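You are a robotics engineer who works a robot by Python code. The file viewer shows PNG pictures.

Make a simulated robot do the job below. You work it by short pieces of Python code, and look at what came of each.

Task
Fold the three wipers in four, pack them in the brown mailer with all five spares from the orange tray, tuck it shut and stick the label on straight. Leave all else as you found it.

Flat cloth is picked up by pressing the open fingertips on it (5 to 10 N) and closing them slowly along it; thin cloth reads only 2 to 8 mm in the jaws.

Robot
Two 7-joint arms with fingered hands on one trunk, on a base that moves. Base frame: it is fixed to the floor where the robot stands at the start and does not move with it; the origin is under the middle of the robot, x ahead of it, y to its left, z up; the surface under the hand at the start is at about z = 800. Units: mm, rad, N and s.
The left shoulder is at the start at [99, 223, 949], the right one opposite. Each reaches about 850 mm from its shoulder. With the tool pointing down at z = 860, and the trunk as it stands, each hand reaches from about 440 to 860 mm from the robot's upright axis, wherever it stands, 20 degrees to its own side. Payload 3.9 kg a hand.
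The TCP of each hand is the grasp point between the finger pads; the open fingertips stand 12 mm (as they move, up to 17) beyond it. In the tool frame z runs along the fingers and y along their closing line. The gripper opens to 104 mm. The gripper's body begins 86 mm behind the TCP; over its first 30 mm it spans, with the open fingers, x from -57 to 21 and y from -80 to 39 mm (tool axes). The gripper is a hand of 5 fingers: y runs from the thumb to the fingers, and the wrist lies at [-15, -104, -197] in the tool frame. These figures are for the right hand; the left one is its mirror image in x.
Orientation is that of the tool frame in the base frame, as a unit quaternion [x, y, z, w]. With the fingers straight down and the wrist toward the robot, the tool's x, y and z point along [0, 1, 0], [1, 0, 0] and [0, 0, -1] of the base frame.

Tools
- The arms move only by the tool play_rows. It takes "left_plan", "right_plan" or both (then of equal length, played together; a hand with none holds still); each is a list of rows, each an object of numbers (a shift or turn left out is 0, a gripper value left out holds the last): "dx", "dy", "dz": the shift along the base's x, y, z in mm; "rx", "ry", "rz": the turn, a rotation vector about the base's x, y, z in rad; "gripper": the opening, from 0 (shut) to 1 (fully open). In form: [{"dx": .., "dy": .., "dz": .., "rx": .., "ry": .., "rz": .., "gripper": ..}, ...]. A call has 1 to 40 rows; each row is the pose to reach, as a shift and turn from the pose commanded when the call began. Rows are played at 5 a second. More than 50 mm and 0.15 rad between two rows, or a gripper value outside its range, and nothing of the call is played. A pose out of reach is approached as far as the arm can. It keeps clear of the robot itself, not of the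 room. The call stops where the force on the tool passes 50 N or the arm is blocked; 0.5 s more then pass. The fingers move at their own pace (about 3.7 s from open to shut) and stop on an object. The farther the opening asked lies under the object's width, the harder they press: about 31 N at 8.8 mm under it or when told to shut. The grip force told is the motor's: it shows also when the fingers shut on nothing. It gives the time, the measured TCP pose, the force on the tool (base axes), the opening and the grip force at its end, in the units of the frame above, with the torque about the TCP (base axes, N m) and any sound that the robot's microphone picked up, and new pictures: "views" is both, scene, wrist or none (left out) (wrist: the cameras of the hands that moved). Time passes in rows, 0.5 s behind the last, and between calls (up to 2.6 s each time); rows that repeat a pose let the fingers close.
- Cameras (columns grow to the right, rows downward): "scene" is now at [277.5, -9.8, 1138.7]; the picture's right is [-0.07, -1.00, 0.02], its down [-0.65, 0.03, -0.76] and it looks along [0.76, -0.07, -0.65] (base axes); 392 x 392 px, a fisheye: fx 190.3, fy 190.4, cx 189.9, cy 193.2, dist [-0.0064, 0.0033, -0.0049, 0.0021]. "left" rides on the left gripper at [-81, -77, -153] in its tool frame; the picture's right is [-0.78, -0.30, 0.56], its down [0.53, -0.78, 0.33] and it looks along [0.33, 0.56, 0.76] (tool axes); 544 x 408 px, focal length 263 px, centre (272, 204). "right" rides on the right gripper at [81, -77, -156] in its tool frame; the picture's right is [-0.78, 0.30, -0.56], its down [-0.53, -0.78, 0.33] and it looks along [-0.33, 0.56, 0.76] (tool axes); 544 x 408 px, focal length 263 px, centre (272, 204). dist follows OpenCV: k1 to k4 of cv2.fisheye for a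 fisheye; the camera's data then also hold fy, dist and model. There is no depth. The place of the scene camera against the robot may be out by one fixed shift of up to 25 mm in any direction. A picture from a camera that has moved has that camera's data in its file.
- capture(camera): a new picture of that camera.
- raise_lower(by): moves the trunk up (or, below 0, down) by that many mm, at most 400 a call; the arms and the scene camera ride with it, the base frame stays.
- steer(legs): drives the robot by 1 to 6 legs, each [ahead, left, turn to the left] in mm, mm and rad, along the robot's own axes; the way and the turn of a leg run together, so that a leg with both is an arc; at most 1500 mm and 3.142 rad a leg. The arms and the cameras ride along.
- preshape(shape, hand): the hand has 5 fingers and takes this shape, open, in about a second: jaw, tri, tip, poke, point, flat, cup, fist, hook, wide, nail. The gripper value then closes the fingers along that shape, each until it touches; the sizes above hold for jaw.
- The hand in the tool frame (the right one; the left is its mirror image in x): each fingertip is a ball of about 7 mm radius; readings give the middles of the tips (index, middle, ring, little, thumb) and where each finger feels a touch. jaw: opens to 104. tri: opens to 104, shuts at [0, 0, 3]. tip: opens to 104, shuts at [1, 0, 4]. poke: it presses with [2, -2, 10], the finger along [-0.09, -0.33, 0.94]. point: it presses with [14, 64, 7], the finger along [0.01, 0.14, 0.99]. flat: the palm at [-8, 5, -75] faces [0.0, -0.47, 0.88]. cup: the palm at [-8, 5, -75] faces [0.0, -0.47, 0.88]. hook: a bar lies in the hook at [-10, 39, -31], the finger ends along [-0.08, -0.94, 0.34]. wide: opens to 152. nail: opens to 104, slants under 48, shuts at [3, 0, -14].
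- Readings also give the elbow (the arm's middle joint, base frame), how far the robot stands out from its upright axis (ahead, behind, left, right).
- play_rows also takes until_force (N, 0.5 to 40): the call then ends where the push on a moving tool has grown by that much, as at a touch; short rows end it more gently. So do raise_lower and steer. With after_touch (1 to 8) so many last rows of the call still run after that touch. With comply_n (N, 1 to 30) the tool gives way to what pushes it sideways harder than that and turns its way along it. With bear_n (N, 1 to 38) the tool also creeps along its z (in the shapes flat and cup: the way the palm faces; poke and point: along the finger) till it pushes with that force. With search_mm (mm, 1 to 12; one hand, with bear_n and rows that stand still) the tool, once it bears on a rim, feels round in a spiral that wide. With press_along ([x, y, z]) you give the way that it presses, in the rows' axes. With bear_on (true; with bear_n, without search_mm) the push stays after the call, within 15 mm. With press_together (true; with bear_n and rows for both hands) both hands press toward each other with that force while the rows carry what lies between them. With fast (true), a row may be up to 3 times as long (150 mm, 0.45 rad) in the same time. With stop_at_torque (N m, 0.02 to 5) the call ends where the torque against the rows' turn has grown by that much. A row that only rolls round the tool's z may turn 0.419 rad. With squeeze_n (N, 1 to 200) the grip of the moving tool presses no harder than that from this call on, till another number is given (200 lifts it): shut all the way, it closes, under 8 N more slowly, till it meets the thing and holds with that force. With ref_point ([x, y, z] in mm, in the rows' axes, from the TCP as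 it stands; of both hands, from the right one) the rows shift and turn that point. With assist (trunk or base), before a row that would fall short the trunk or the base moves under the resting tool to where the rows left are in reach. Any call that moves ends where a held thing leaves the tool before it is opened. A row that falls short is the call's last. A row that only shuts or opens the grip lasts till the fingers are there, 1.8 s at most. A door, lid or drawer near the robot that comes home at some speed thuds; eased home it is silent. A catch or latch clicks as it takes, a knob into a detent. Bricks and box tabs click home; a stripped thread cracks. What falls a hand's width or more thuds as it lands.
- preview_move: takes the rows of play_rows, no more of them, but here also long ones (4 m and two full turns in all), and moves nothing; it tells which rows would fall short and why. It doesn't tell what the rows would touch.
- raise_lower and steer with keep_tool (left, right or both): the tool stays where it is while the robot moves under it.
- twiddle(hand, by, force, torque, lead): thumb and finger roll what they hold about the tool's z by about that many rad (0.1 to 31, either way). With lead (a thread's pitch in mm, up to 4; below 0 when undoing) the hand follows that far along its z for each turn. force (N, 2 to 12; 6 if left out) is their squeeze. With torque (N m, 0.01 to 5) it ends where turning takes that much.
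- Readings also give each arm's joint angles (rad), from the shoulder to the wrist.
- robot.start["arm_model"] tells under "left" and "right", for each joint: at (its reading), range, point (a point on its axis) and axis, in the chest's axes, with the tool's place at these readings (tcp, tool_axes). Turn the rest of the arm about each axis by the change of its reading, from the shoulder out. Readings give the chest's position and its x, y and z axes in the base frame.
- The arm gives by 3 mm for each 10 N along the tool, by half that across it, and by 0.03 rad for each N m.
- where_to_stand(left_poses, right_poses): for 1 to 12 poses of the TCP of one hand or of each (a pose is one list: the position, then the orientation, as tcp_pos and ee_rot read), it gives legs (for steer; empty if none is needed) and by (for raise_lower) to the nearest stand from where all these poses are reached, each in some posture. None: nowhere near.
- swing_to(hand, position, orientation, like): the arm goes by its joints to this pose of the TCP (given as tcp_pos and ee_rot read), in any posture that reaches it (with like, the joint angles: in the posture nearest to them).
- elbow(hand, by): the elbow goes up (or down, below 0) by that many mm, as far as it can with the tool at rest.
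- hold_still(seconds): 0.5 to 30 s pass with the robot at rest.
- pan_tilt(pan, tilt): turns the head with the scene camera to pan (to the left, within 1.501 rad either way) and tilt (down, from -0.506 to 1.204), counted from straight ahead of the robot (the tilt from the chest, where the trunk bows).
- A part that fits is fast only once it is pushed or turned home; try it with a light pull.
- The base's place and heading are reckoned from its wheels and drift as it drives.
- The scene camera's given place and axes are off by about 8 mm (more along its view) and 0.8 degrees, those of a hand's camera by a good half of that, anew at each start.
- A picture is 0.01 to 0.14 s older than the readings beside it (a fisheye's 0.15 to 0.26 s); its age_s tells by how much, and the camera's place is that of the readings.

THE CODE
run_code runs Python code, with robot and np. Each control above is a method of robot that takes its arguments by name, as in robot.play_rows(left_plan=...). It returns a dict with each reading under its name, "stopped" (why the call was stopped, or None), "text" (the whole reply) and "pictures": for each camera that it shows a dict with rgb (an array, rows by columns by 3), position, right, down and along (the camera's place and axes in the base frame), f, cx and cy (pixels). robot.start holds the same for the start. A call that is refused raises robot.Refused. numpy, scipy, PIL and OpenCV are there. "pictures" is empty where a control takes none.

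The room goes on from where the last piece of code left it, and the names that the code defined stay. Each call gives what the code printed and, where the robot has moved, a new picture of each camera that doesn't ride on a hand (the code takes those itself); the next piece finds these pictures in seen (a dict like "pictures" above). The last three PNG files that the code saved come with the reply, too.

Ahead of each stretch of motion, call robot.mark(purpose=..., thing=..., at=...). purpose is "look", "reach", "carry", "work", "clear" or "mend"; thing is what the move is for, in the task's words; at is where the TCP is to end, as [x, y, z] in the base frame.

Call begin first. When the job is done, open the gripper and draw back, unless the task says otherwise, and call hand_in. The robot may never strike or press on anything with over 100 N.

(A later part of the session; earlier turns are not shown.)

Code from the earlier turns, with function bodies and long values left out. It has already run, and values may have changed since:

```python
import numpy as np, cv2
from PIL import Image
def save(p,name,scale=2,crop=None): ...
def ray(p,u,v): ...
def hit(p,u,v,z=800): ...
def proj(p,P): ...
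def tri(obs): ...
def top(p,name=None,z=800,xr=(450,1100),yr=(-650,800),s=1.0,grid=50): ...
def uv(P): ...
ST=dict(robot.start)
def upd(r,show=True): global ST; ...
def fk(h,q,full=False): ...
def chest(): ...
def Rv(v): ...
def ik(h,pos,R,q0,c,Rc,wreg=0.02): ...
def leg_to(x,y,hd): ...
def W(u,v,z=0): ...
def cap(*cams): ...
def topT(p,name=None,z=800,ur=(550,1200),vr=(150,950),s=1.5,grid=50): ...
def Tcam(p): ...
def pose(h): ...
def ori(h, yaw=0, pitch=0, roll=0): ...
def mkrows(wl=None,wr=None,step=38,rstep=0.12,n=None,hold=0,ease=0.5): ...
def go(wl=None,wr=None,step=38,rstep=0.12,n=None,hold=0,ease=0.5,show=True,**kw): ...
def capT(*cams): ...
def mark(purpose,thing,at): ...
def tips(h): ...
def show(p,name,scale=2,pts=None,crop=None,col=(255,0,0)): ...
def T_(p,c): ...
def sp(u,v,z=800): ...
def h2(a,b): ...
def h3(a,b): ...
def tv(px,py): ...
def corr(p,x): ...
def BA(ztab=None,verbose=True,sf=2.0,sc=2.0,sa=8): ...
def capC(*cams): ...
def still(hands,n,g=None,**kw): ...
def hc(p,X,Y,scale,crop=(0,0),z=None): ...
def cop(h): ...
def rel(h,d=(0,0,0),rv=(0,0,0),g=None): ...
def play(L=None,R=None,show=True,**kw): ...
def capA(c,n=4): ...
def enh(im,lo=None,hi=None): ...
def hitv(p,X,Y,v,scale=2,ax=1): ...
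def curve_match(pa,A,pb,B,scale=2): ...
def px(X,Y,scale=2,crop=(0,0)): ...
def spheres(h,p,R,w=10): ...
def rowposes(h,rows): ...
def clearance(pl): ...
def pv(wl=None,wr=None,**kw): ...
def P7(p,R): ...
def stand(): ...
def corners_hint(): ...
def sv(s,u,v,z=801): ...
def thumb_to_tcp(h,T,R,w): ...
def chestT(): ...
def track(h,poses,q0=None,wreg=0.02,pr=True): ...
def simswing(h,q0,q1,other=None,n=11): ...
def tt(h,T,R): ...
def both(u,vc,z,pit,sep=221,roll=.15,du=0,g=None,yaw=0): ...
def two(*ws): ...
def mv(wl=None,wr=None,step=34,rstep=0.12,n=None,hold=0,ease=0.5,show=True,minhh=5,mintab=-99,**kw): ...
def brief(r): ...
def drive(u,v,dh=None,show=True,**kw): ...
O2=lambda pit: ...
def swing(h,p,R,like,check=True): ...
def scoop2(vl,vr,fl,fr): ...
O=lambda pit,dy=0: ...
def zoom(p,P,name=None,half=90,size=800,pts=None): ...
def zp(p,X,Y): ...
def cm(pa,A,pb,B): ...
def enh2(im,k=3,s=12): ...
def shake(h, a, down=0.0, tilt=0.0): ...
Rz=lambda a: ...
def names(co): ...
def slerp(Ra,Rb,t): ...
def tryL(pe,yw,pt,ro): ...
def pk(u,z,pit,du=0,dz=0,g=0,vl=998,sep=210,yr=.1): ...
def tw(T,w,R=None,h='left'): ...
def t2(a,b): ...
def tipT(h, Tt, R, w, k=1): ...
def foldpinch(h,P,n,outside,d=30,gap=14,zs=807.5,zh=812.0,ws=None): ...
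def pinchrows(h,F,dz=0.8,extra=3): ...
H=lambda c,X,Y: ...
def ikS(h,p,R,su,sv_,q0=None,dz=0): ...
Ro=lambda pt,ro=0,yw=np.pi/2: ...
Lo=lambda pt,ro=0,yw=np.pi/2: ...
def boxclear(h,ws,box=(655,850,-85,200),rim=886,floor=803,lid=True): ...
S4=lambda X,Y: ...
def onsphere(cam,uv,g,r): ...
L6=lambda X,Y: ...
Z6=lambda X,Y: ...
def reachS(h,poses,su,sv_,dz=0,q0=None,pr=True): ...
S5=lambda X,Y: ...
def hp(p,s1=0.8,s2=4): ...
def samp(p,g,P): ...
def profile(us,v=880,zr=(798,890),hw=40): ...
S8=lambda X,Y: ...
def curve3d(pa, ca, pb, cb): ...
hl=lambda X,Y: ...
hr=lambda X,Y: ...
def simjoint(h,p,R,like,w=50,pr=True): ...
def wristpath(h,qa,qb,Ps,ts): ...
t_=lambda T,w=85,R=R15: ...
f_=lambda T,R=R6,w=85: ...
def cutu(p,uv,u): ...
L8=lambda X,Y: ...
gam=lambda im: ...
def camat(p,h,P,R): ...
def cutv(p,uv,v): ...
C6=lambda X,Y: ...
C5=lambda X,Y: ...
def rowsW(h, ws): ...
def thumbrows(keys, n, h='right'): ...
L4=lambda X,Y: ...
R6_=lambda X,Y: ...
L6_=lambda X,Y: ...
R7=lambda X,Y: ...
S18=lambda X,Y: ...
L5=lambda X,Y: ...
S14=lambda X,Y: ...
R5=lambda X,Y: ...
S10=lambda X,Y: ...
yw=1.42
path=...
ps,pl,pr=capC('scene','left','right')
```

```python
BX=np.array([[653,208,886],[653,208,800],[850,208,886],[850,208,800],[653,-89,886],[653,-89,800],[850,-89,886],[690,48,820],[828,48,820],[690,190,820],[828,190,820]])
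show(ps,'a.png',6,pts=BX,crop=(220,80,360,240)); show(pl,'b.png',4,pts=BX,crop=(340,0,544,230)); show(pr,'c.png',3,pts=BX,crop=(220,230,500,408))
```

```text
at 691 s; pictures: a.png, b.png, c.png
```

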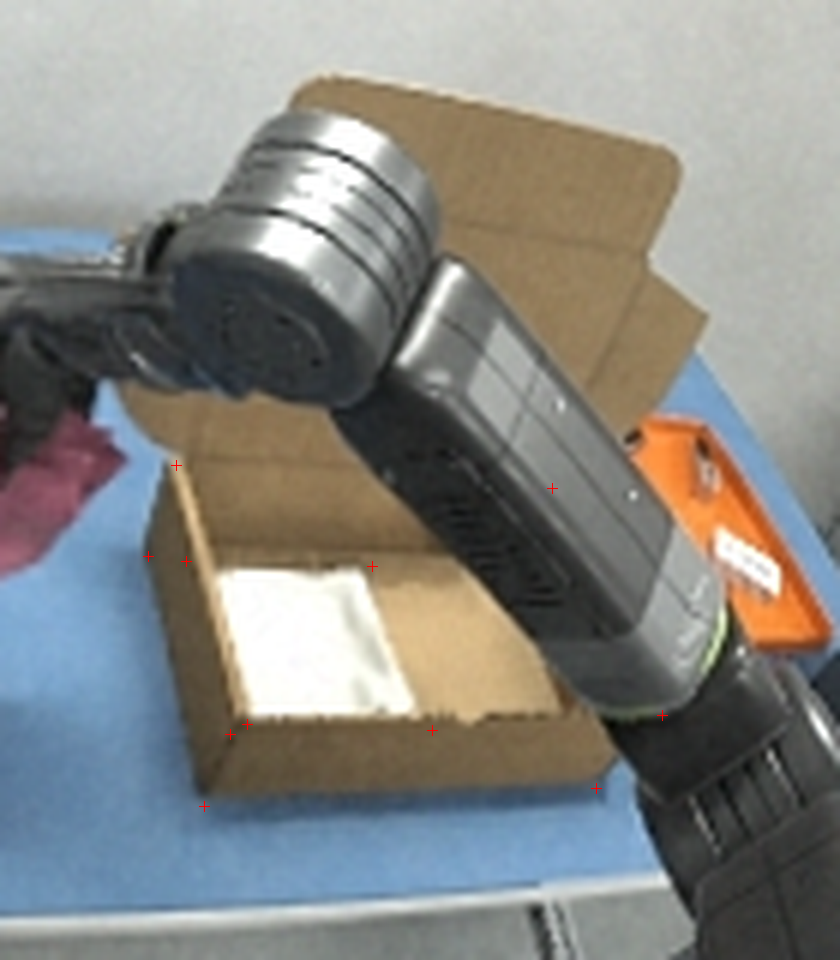

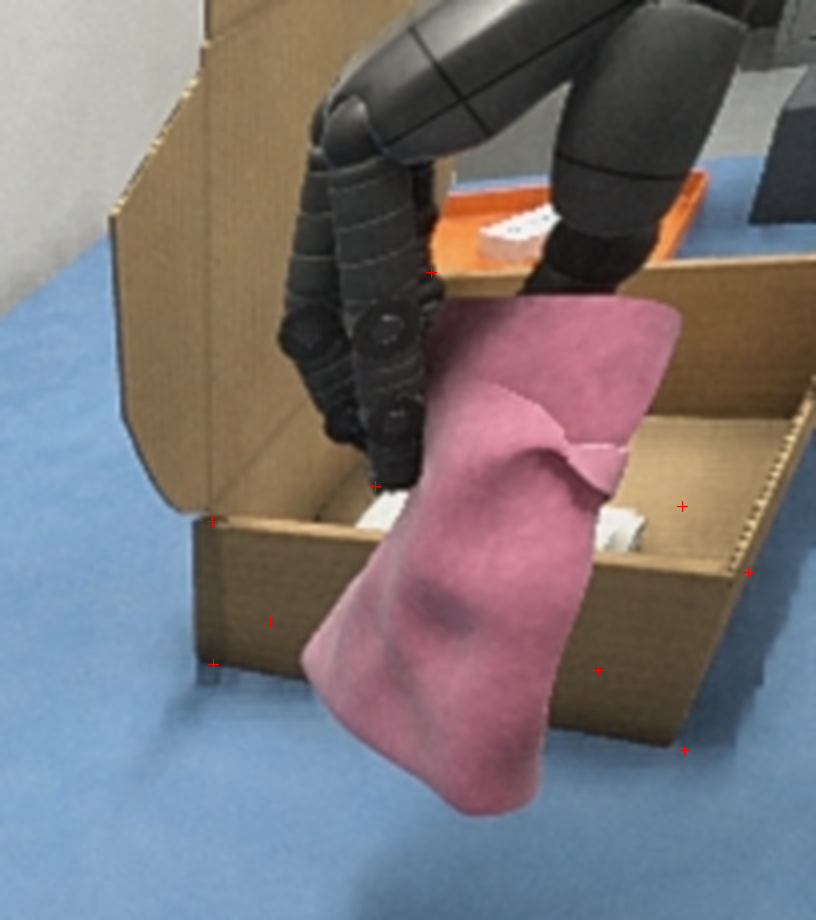

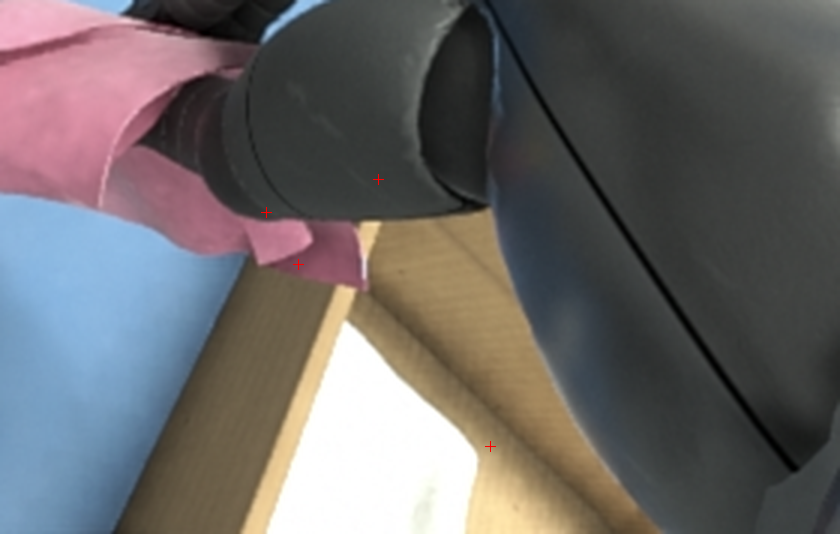

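```python
yw=1.42; ro=-.12
path=[((745,315,980),ori('right',.95,.1,-.02),None),((758,262,948),Ro(.1,ro,yw),None),((758,195,935),Ro(.15,ro,yw),None),((757,155,912),Ro(.25,ro,yw),None),((755,125,876),Ro(.33,ro,yw),None),((753,103,852),Ro(.4,ro,yw),None),((751,86,841),Ro(.45,ro,yw),None)]
BOX=(662,857,-85,200)
print(boxclear('right',path,box=BOX))
out=[((749,62,846),Ro(.45,ro,yw),24),((747,35,860),Ro(.42,ro,yw),24),((745,25,930),Ro(.35,ro,yw),24)]
print(boxclear('right',out,box=BOX))
mark('carry','pink wiper',path[-1][0])
mv(None,path,step=24,rstep=.11)
ps,pl,pr=capC('scene','left','right')
show(ps,'a.png',6,crop=(220,80,360,240)); show(pl,'b.png',4,crop=(340,0,544,230)); show(pr,'c.png',2)
```

```text
[(57, 'dust', 8), (41, 'dust', 15), (38, 'left', 16), (32, 'left', 12), (44, 'dust', 15), (49, 'dust', 11), (31, 'right', 4)]
[(28, 'right', 4), (32, 'right', 5), (53, 'dust', 15)]
24 rows hand-hand (209, 0, 12, 9)  table (np.float64(26.1), 23, 'right', 16)
t=697.3 stopped=None
 L uvz[ 757.58  599.67 1019.9 ] z^[0.01, -0.48, -0.88] y^[0.79, -0.54, 0.3] F[ 0.18  0.13 -0.3 ] w=40.0 g=0.1 q=[1.4, 1.0, -1.3, 1.7, 1.9, -0.7, -0.1]
 R uvz[750.91  84.81 841.  ] z^[0.18, 0.41, -0.89] y^[0.13, 0.89, 0.43] F[ 1.15 -0.22  0.4 ] w=0.0 g=31.0 q=[0.8, 0.8, -0.5, 0.9, 2.0, -1.5, -1.7]
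at 697 s; pictures: scene, a.png, b.png, c.png
```

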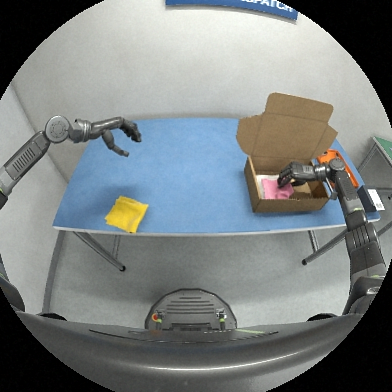

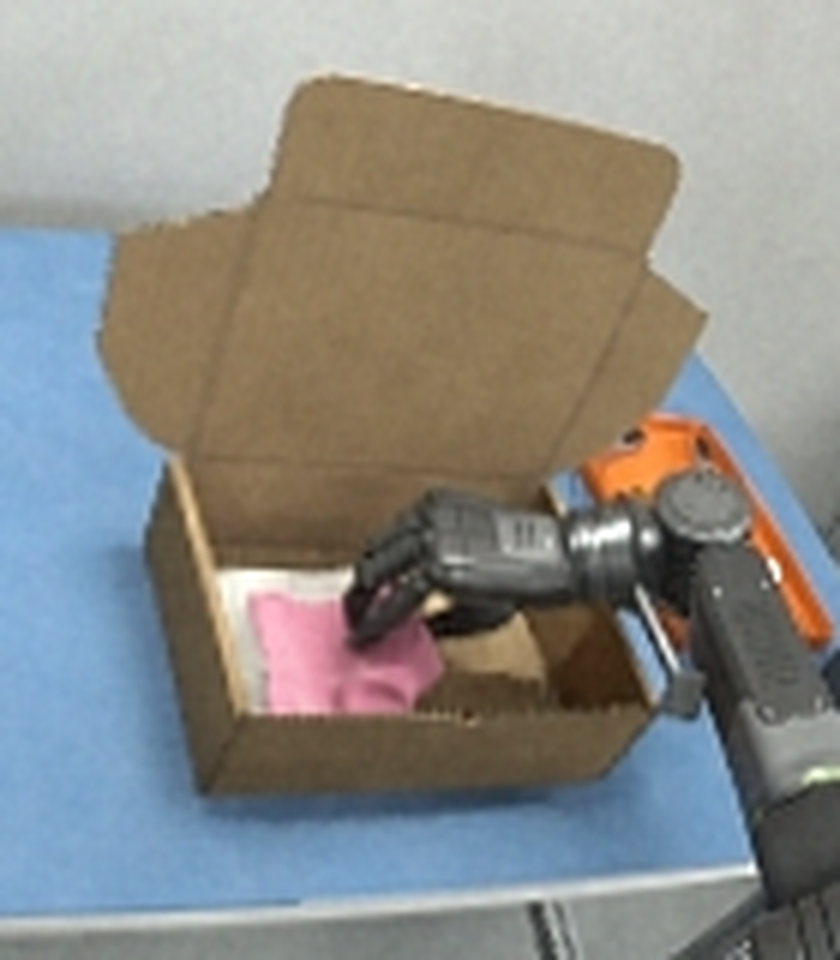

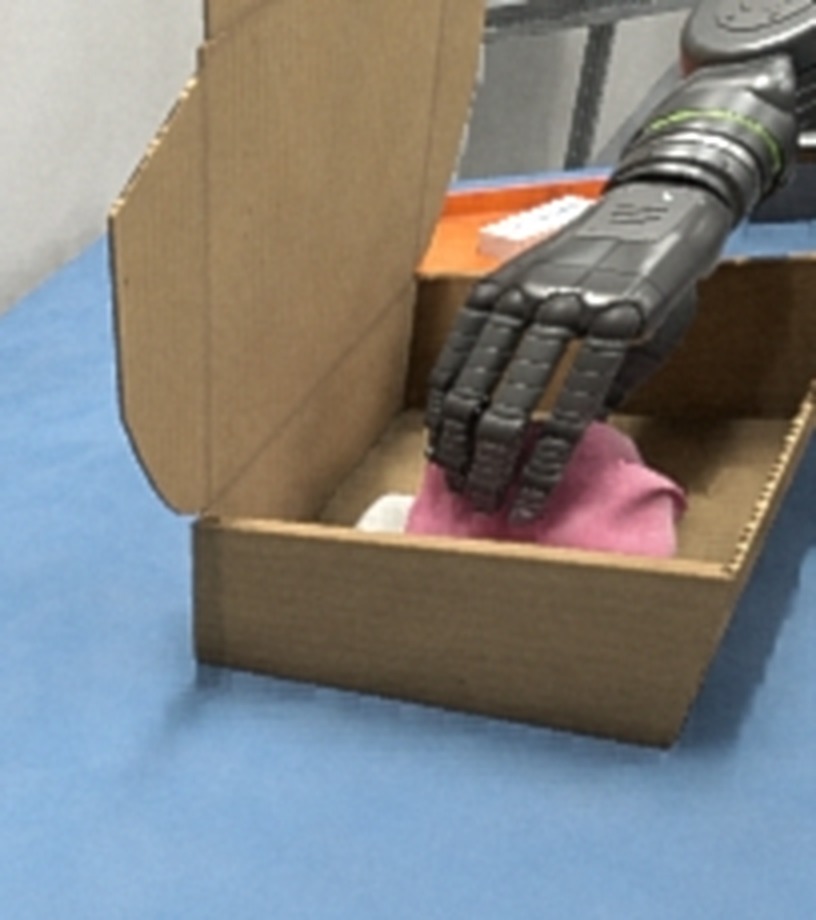

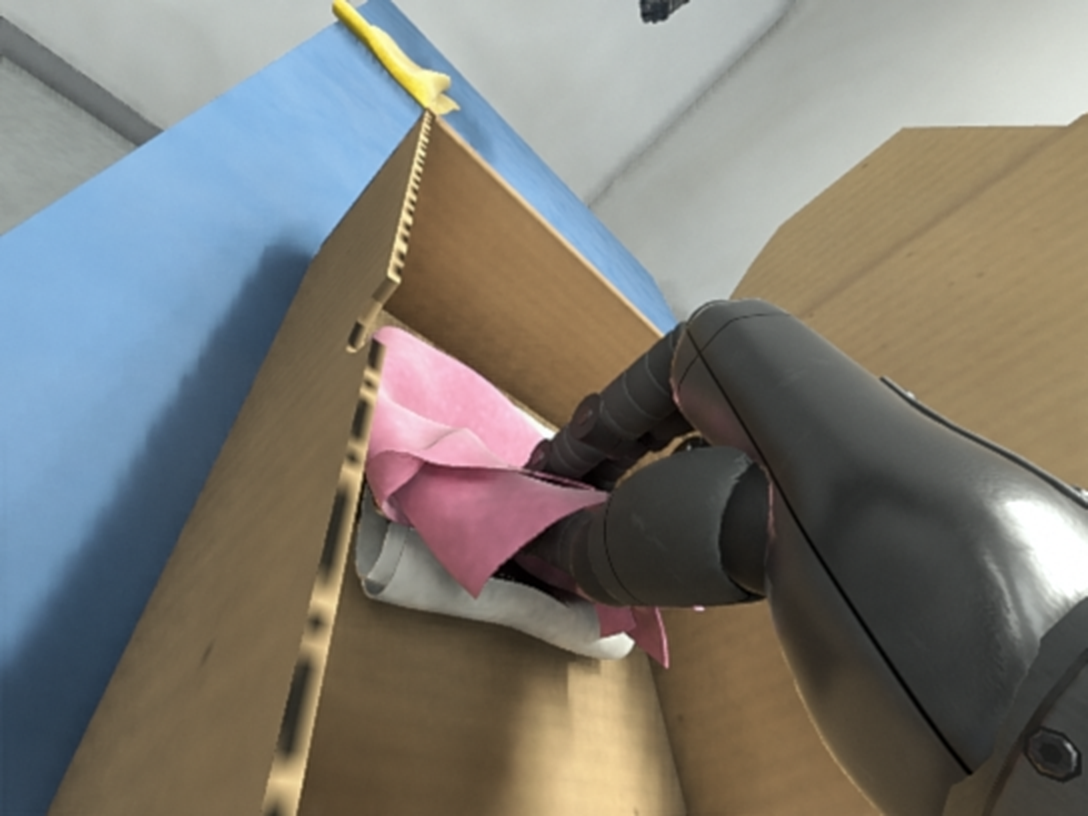

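```python
for X,Y in [(385,328),(545,428),(370,470),(388,515),(475,597),(667,665),(368,598),(625,660)]:
    print((X,Y),[np.round(hit(*H(pr,X,Y),z)) for z in (812,825,840)])
top(ps,'a.png',825,(620,900),(-120,250),3,50)
show(pr,'b.png',4,crop=(160,140,360,350))
```

```text
(385, 328) [array([693., 173., 812.]), array([687., 152., 825.]), array([680., 128., 840.])]
(545, 428) [array([796., 177., 812.]), array([779., 156., 825.]), array([759., 131., 840.])]
(370, 470) [array([698.,  93., 812.]), array([691.,  80., 825.]), array([683.,  65., 840.])]
(388, 515) [array([706.,  78., 812.]), array([699.,  67., 825.]), array([690.,  54., 840.])]
(475, 597) [array([743.,  61., 812.]), array([731.,  52., 825.]), array([718.,  41., 840.])]
(667, 665) [array([857.,  63., 812.]), array([834.,  53., 825.]), array([807.,  42., 840.])]
(368, 598) [array([704.,  49., 812.]), array([696.,  41., 825.]), array([688.,  31., 840.])]
(625, 660) [array([824.,  58., 812.]), array([804.,  49., 825.]), array([781.,  38., 840.])]
at 697 s; pictures: a.png, b.png
```

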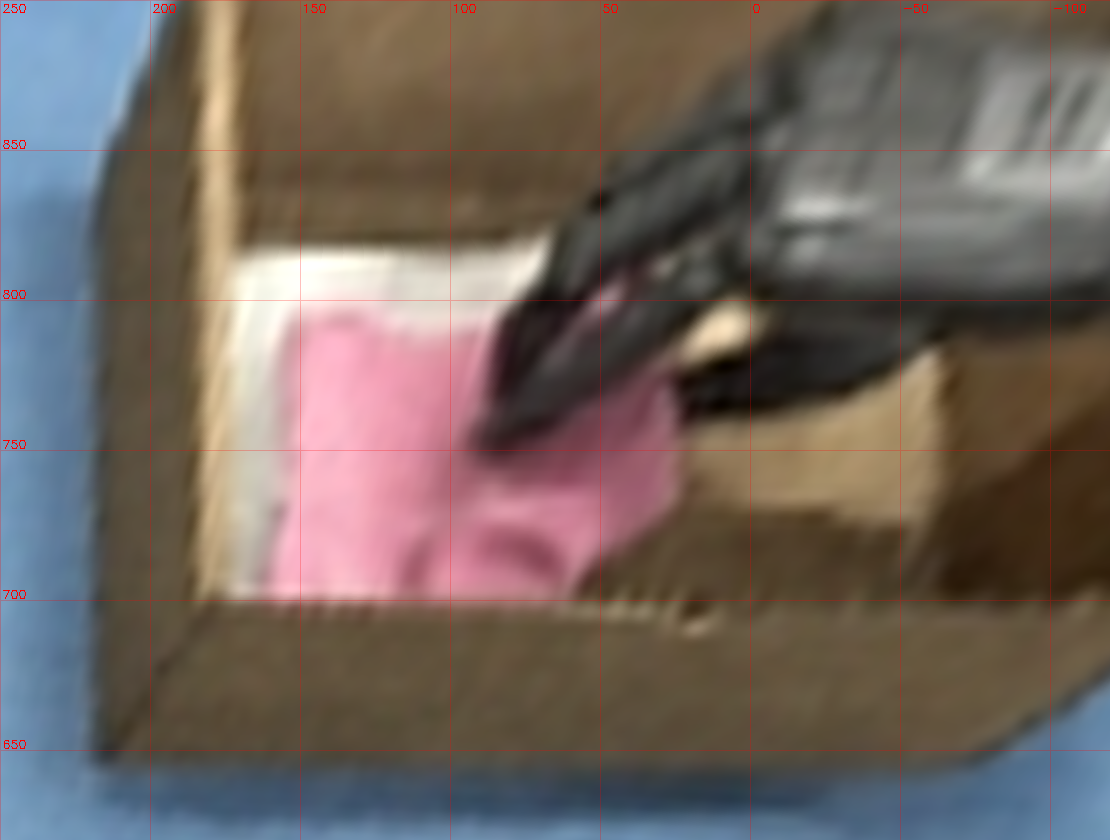

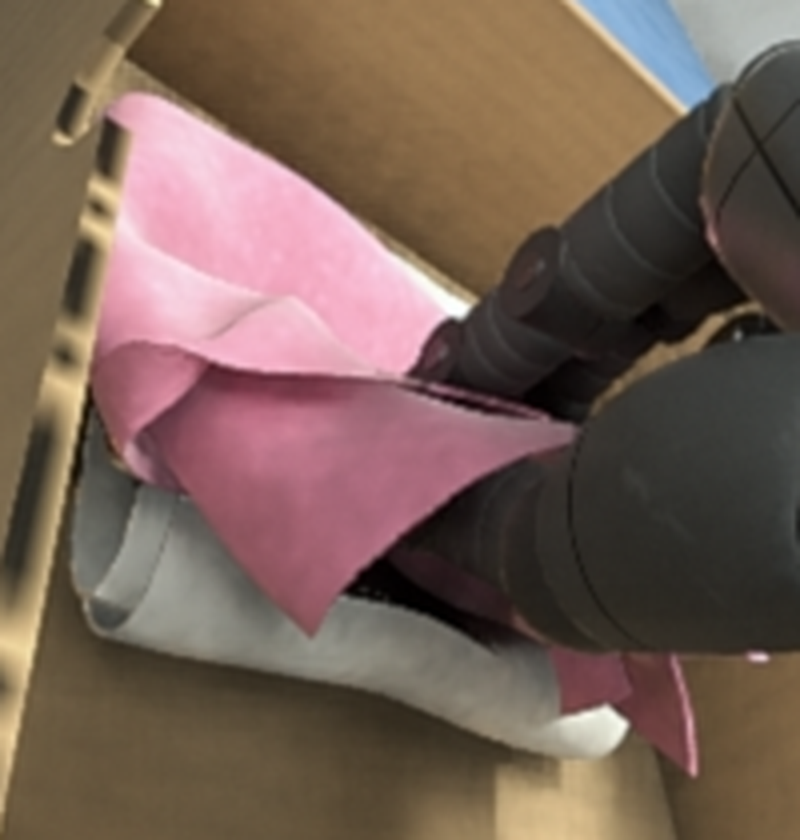

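```python
p0,R0=pose('right')
out=[((751,83,841),R0,20),((750,72,842),R0,26),((748,50,848),Ro(.43,ro,yw),26),((747,28,860),Ro(.38,ro,yw),26),((745,18,900),Ro(.35,ro,yw),26),((740,25,960),Ro(.3,ro,yw),26)]
print(boxclear('right',out,box=BOX))
mark('clear','pink wiper',out[-1][0])
rows=rowsW('right',[((751,85,841),R0,16),((751,85,841),R0,24),((751,85,841),R0,24)]+[((751,78,841),R0,26),((750,68,843),R0,26),((749,56,846),Ro(.44,ro,yw),26),((748,43,851),Ro(.42,ro,yw),26),((747,30,859),Ro(.39,ro,yw),26),((746,22,875),Ro(.36,ro,yw),26),((745,19,900),Ro(.34,ro,yw),26),((743,21,930),Ro(.32,ro,yw),26),((740,25,955),Ro(.3,ro,yw),26)])
r=play(None,rows)
ps,pl,pr=capC('scene','left','right')
show(ps,'a.png',6,crop=(220,80,360,240)); show(pl,'b.png',4,crop=(340,0,544,230)); show(pr,'c.png',2)
```

```text
[(30, 'right', 4), (27, 'right', 4), (28, 'right', 5), (34, 'right', 5), (53, 'dust', 15), (58, 'dust', 15)]
t=701.1 stopped=None
 L uvz[ 757.61  599.47 1019.9 ] z^[0.01, -0.48, -0.88] y^[0.79, -0.54, 0.3] F[ 0.2   0.03 -0.2 ] w=40.0 g=0.1 q=[1.4, 1.0, -1.3, 1.7, 1.9, -0.7, -0.1]
 R uvz[740.68  24.45 955.2 ] z^[0.16, 0.28, -0.95] y^[0.15, 0.94, 0.3] F[ 0.8  -0.58  0.6 ] w=26.5 g=0.0 q=[0.9, 1.0, -0.5, 1.0, 2.0, -1.6, -1.5]
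at 701 s; pictures: scene, a.png, b.png, c.png
```

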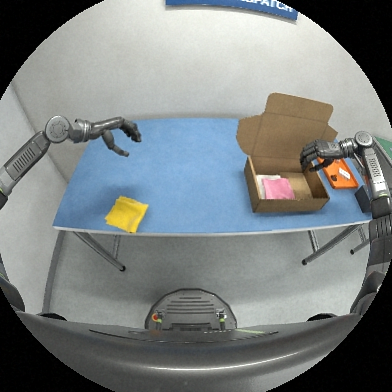

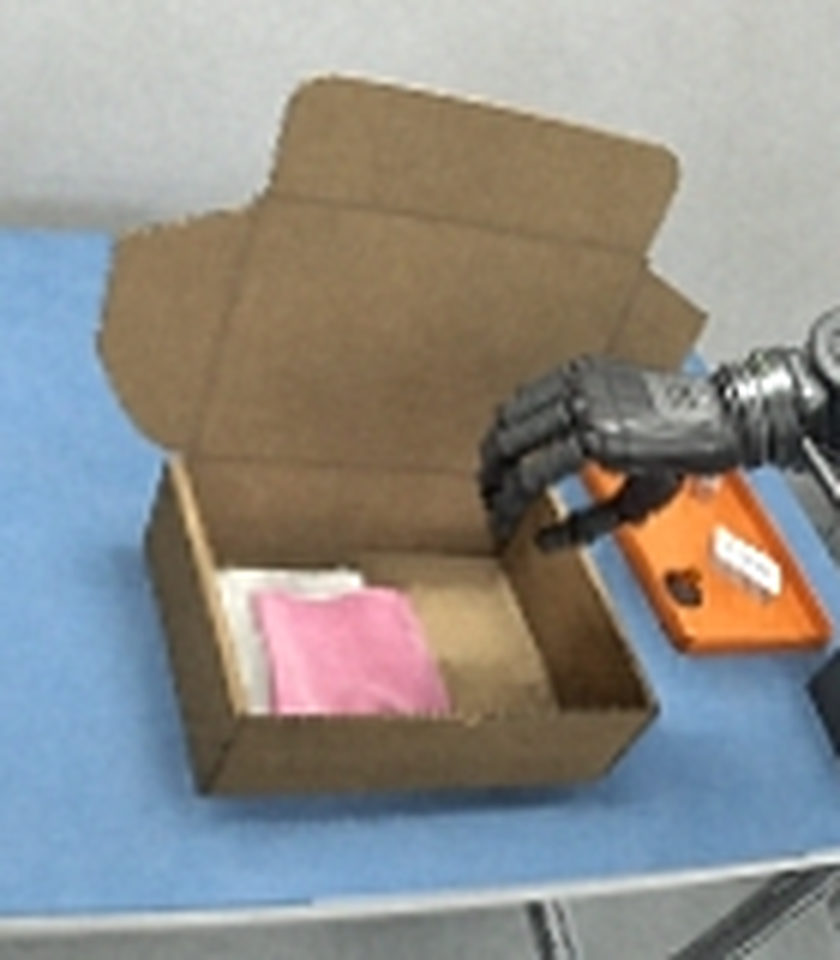

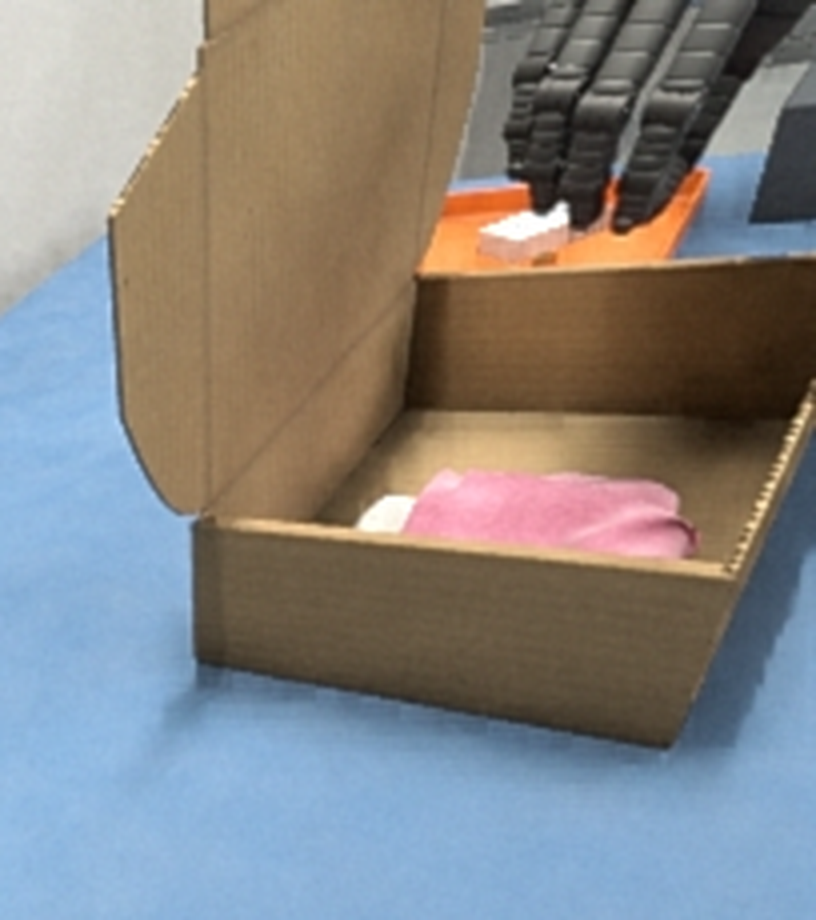

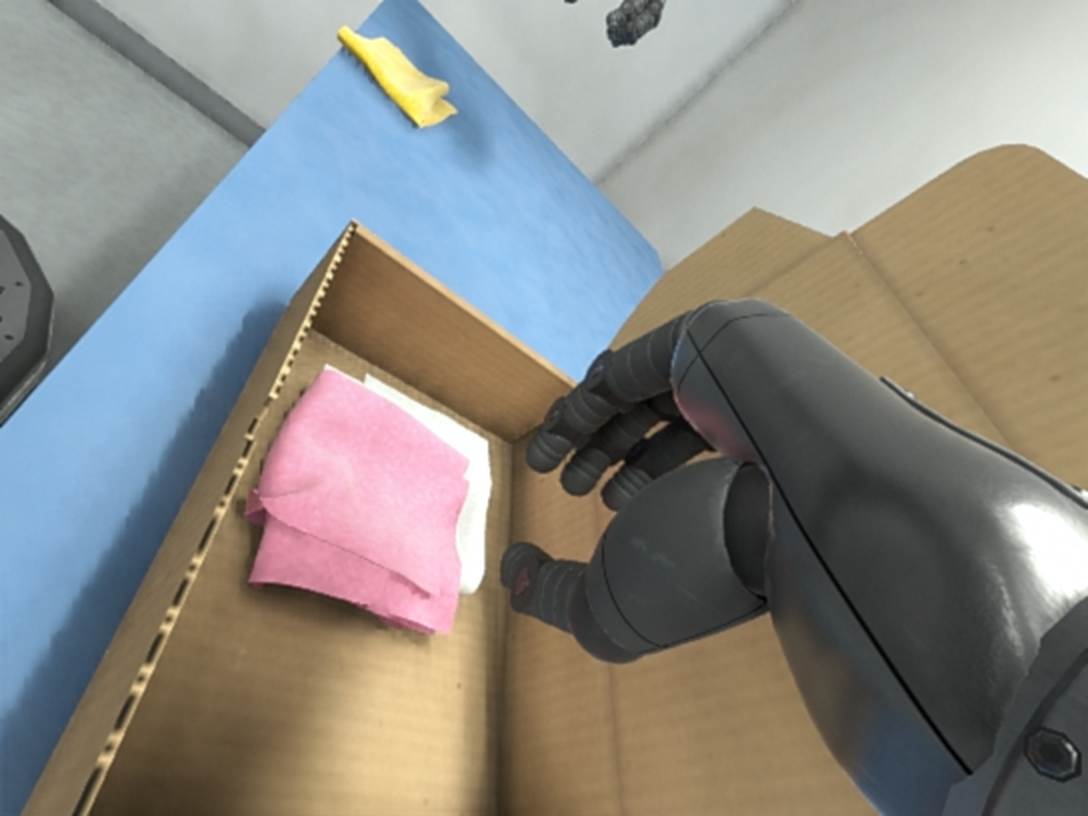

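```python
top(pr,'a.png',822,(640,880),(-100,220),3.2,50)
top(ps,'b.png',806,(540,780),(530,800),3.5,50)
show(pr,'c.png',6,crop=(110,170,260,330))
```

```text
at 701 s; pictures: a.png, b.png, c.png
```

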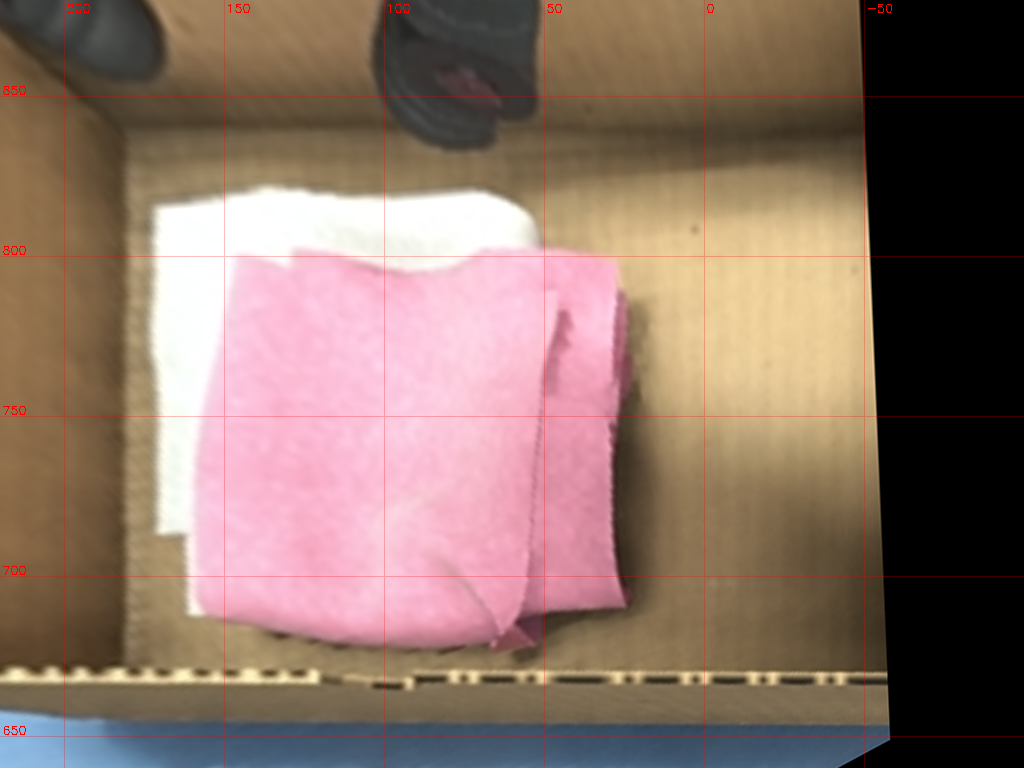

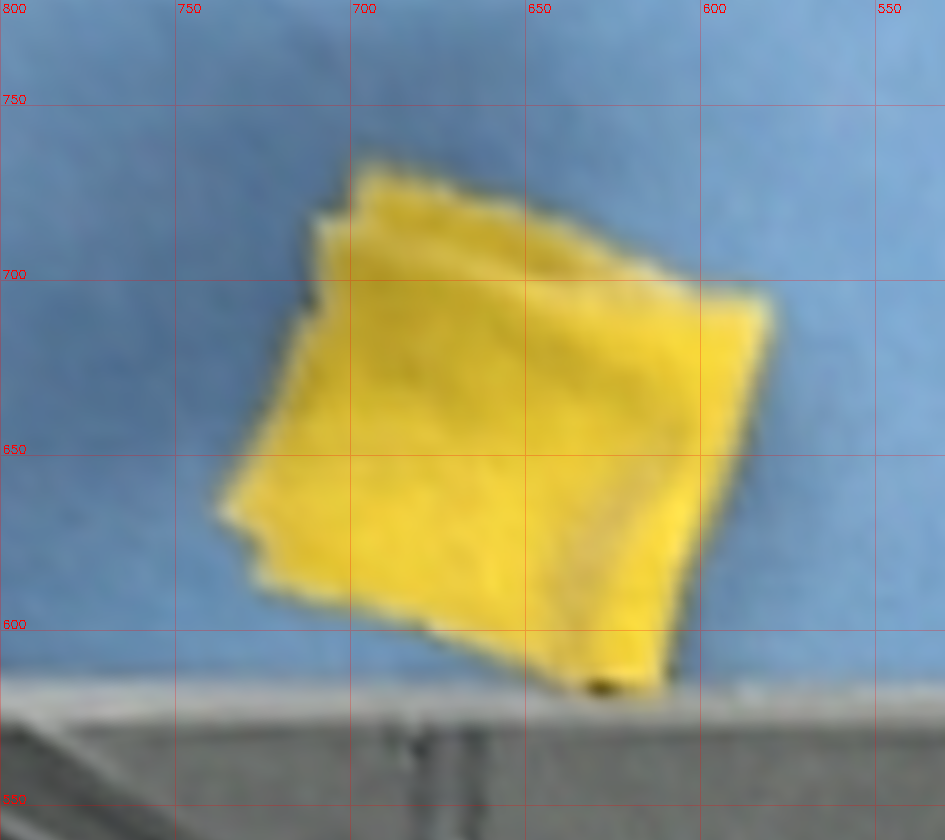

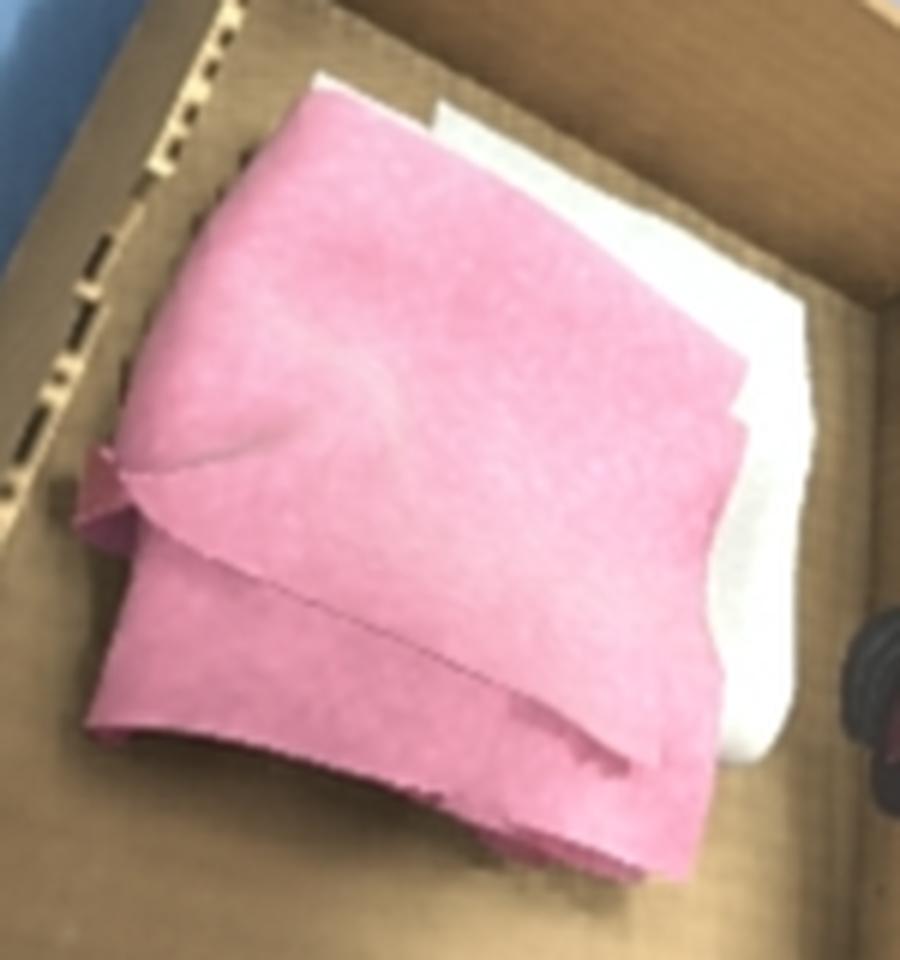

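```python
print('left scoop')
for pt in (1.55,1.25):
    reachS('left',[((700,640,1000),ori('left',.5,.6,.2)),((580,640,900),ori('left',.35,1.1,.1)),((520,640,815),ori('left',.3,pt,0)),((578,622,800),ori('left',.3,pt,0)),((600,615,830),ori('left',.3,1.25,0)),((620,580,950),ori('left',.15,.8,.4)),((640,520,1000),ori('left',0,.3,.7))],230,431)
print('right')
reachS('right',[((735,150,1000),ori('right',1.1,.3,0)),((690,330,1010),ori('right',.5,.3,.4)),((640,440,1005),ori('right',0,.3,.78)),((640,488,968),ori('right',0,.3,.78))],230,431)
```

```text
left scoop
0 [0.8, 1.31, -0.94, 2.12, 1.08, -0.28, 0.44] e=0,0.00 
1 [-0.02, 1.26, -0.99, 2.18, 1.39, 0.92, -0.64] e=0,0.00 
2 [-0.34, 0.67, -0.68, 1.57, 0.62, 1.38, -0.3] e=0,0.00 
3 [-0.23, 0.5, -0.57, 1.44, 0.49, 1.26, -0.18] e=0,0.00 
4 [-0.2, 0.79, -0.74, 1.84, 1.01, 0.9, -0.58] e=0,0.00 
5 [0.56, 1.26, -1.25, 2.4, 2.29, 0.71, -1.05] e=0,0.00 
6 [2.15, 0.86, -2.57, 2.41, 2.86, 0.74, -0.31] e=1,0.03 
0 [0.8, 1.31, -0.94, 2.12, 1.08, -0.28, 0.44] e=0,0.00 
1 [-0.02, 1.26, -0.99, 2.18, 1.39, 0.92, -0.64] e=0,0.00 
2 [-0.26, 0.95, -0.96, 1.86, 1.03, 1.21, -0.61] e=0,0.00 
3 [-0.16, 0.81, -0.88, 1.75, 1.0, 1.05, -0.55] e=0,0.00 
4 [-0.13, 0.83, -0.84, 1.84, 1.08, 0.96, -0.62] e=0,0.00 
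5 [0.57, 1.26, -1.26, 2.4, 2.28, 0.71, -1.04] e=0,0.00 
6 [2.15, 0.86, -2.57, 2.41, 2.86, 0.74, -0.31] e=1,0.03 
right
0 [0.85, 1.02, -0.53, 1.57, 1.85, -1.23, -0.81] e=0,0.00 
1 [0.85, 0.92, -0.74, 2.08, 1.21, -0.92, 0.52] e=0,0.00 
2 [0.57, 0.56, -0.77, 2.37, 0.32, -1.13, 1.37] e=0,0.00 
3 [0.53, 0.43, -0.89, 2.26, 0.13, -1.09, 1.39] e=0,0.00 
at 701 s; pictures: none, as the robot has not moved
```

```python
wl=[((700,625,985),ori('left',.5,.65,.25),50),((600,640,915),ori('left',.38,1.0,.1),50),((535,640,860),ori('left',.3,1.15,0),50)]
wr=[((738,130,985),ori('right',1.3,.3,-.05),40),((720,270,990),ori('right',1.0,.3,.1),40),((700,380,985),ori('right',.7,.3,.3),40)]
print(boxclear('right',wr,box=BOX))
mark('reach','yellow wiper',wl[-1][0])
mv(wl,wr)
ps,pl,pr=capC('scene','left','right')
show(ps,'a.png',2.5); show(pl,'b.png',2); show(pr,'c.png',2)
```

```text
[(56, 'dust', 15), (68, 'dust', 11), (110, 'dust', 8)]
12 rows hand-hand (285, 11, 12, 12)  table (np.float64(52.9), 10, 'left', 16)
t=705.3 stopped=None
 L uvz[534.67 641.21 860.4 ] z^[0.87, -0.27, -0.41] y^[0.39, -0.12, 0.91] F[-0.2   1.28  0.4 ] w=49.6 g=0.1 q=[-0.7, 0.3, 0.1, 2.1, -0.2, 0.5, 0.4]
 R uvz[700.   380.18 984.4 ] z^[0.03, 0.41, -0.91] y^[0.73, 0.61, 0.3] F[ 0.95 -0.25  0.4 ] w=39.3 g=0.0 q=[0.9, 0.7, -0.8, 2.0, 1.2, -1.0, 0.3]
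at 705 s; pictures: scene, a.png, b.png, c.png
```

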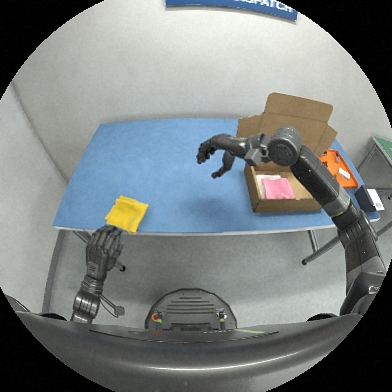

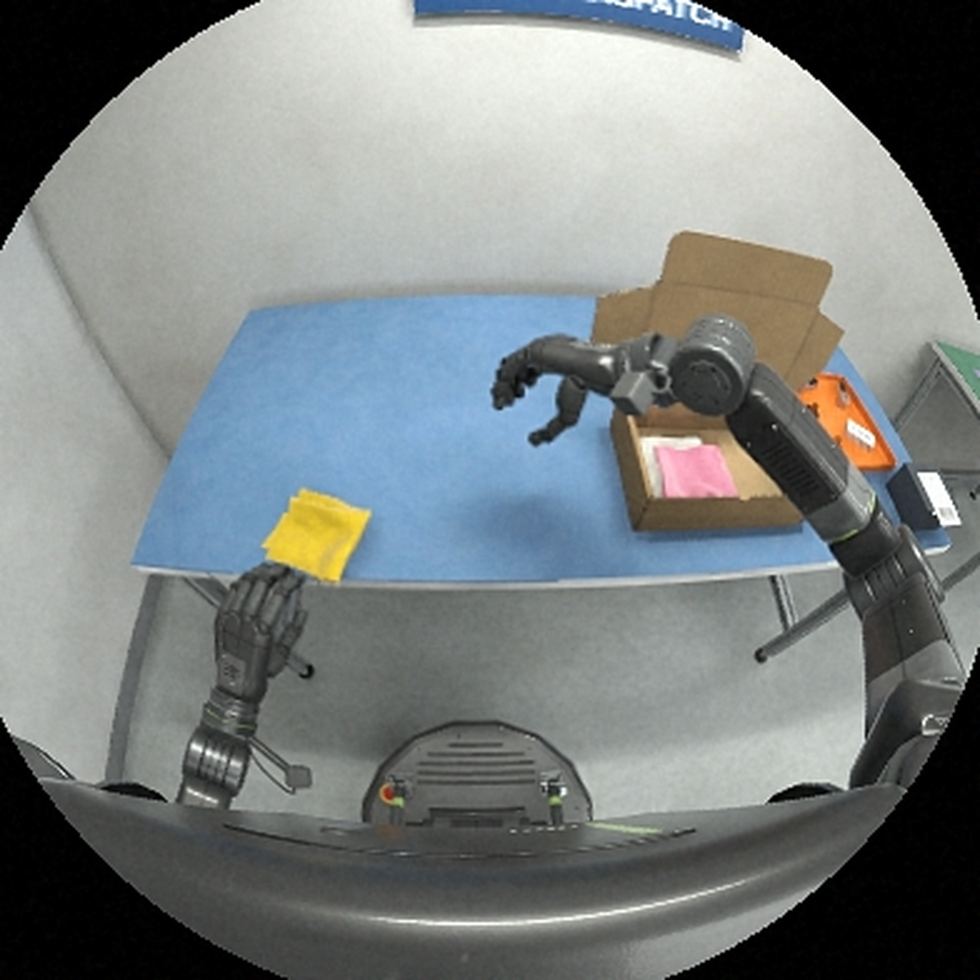

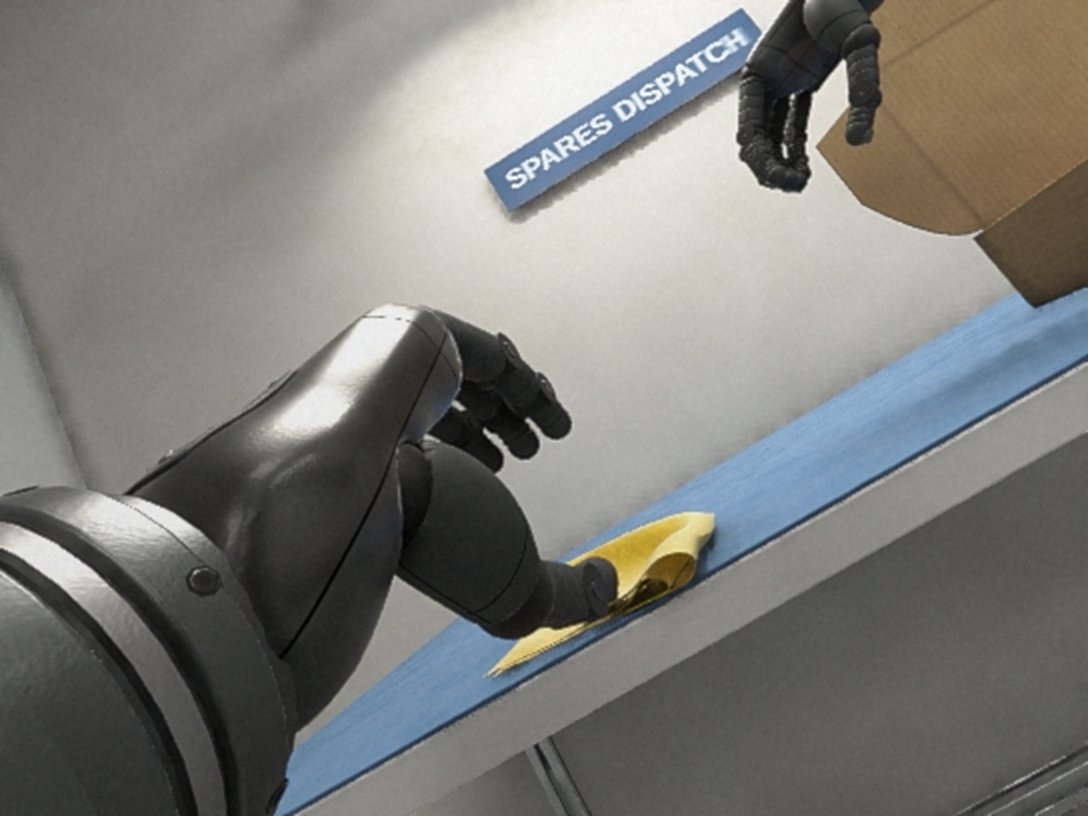

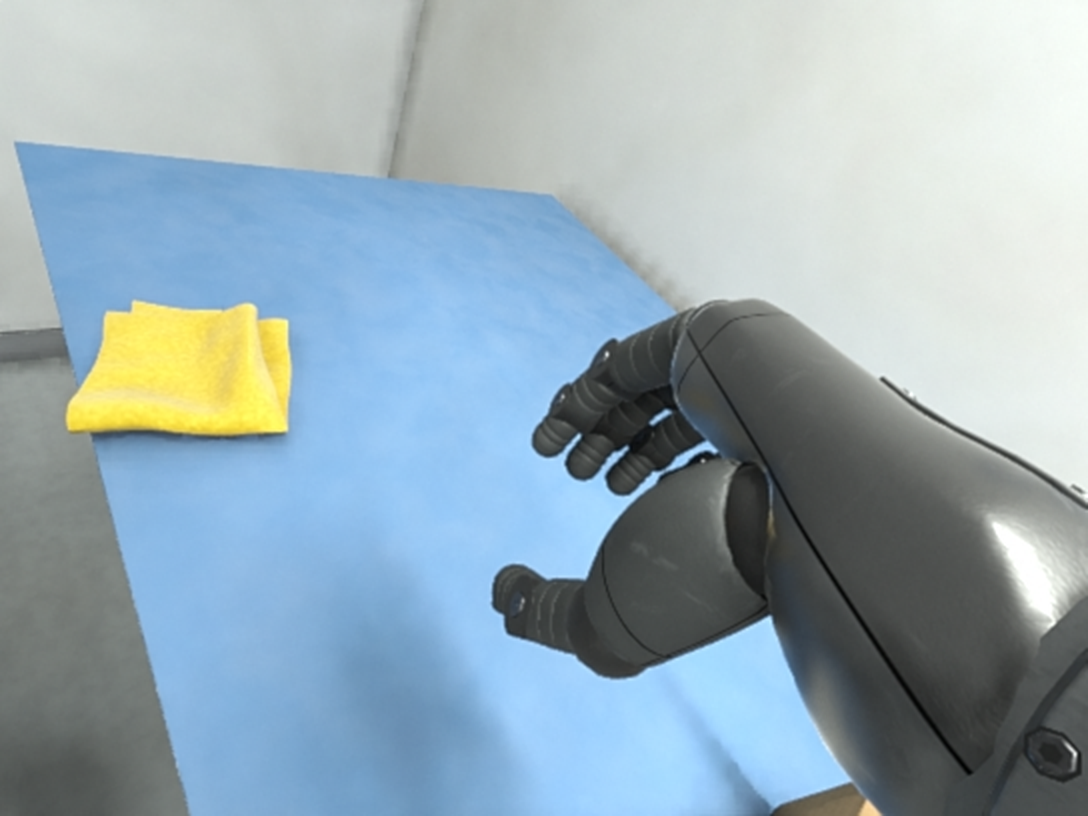

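```python
im=show(pl,None,8,crop=(235,240,375,350)); Image.fromarray(gam(im)).save('a.png')
show(pr,'b.png',8,crop=(20,140,160,230))
top(pr,'c.png',801,(540,780),(530,800),3.5,50)
for X,Y in [(94,450),(110,520),(150,660),(185,800),(75,375),(50,270)]: print('edge',np.round(hit(*H(pr,X,Y),800.2),1))
```

```text
edge [587.9 599.2 800.2]
edge [586.6 546.2 800.2]
edge [587.5 458.6 800.2]
edge [586.5 391.1 800.2]
edge [588.6 666.3 800.2]
edge [590.7 783.1 800.2]
at 705 s; pictures: a.png, b.png, c.png
```

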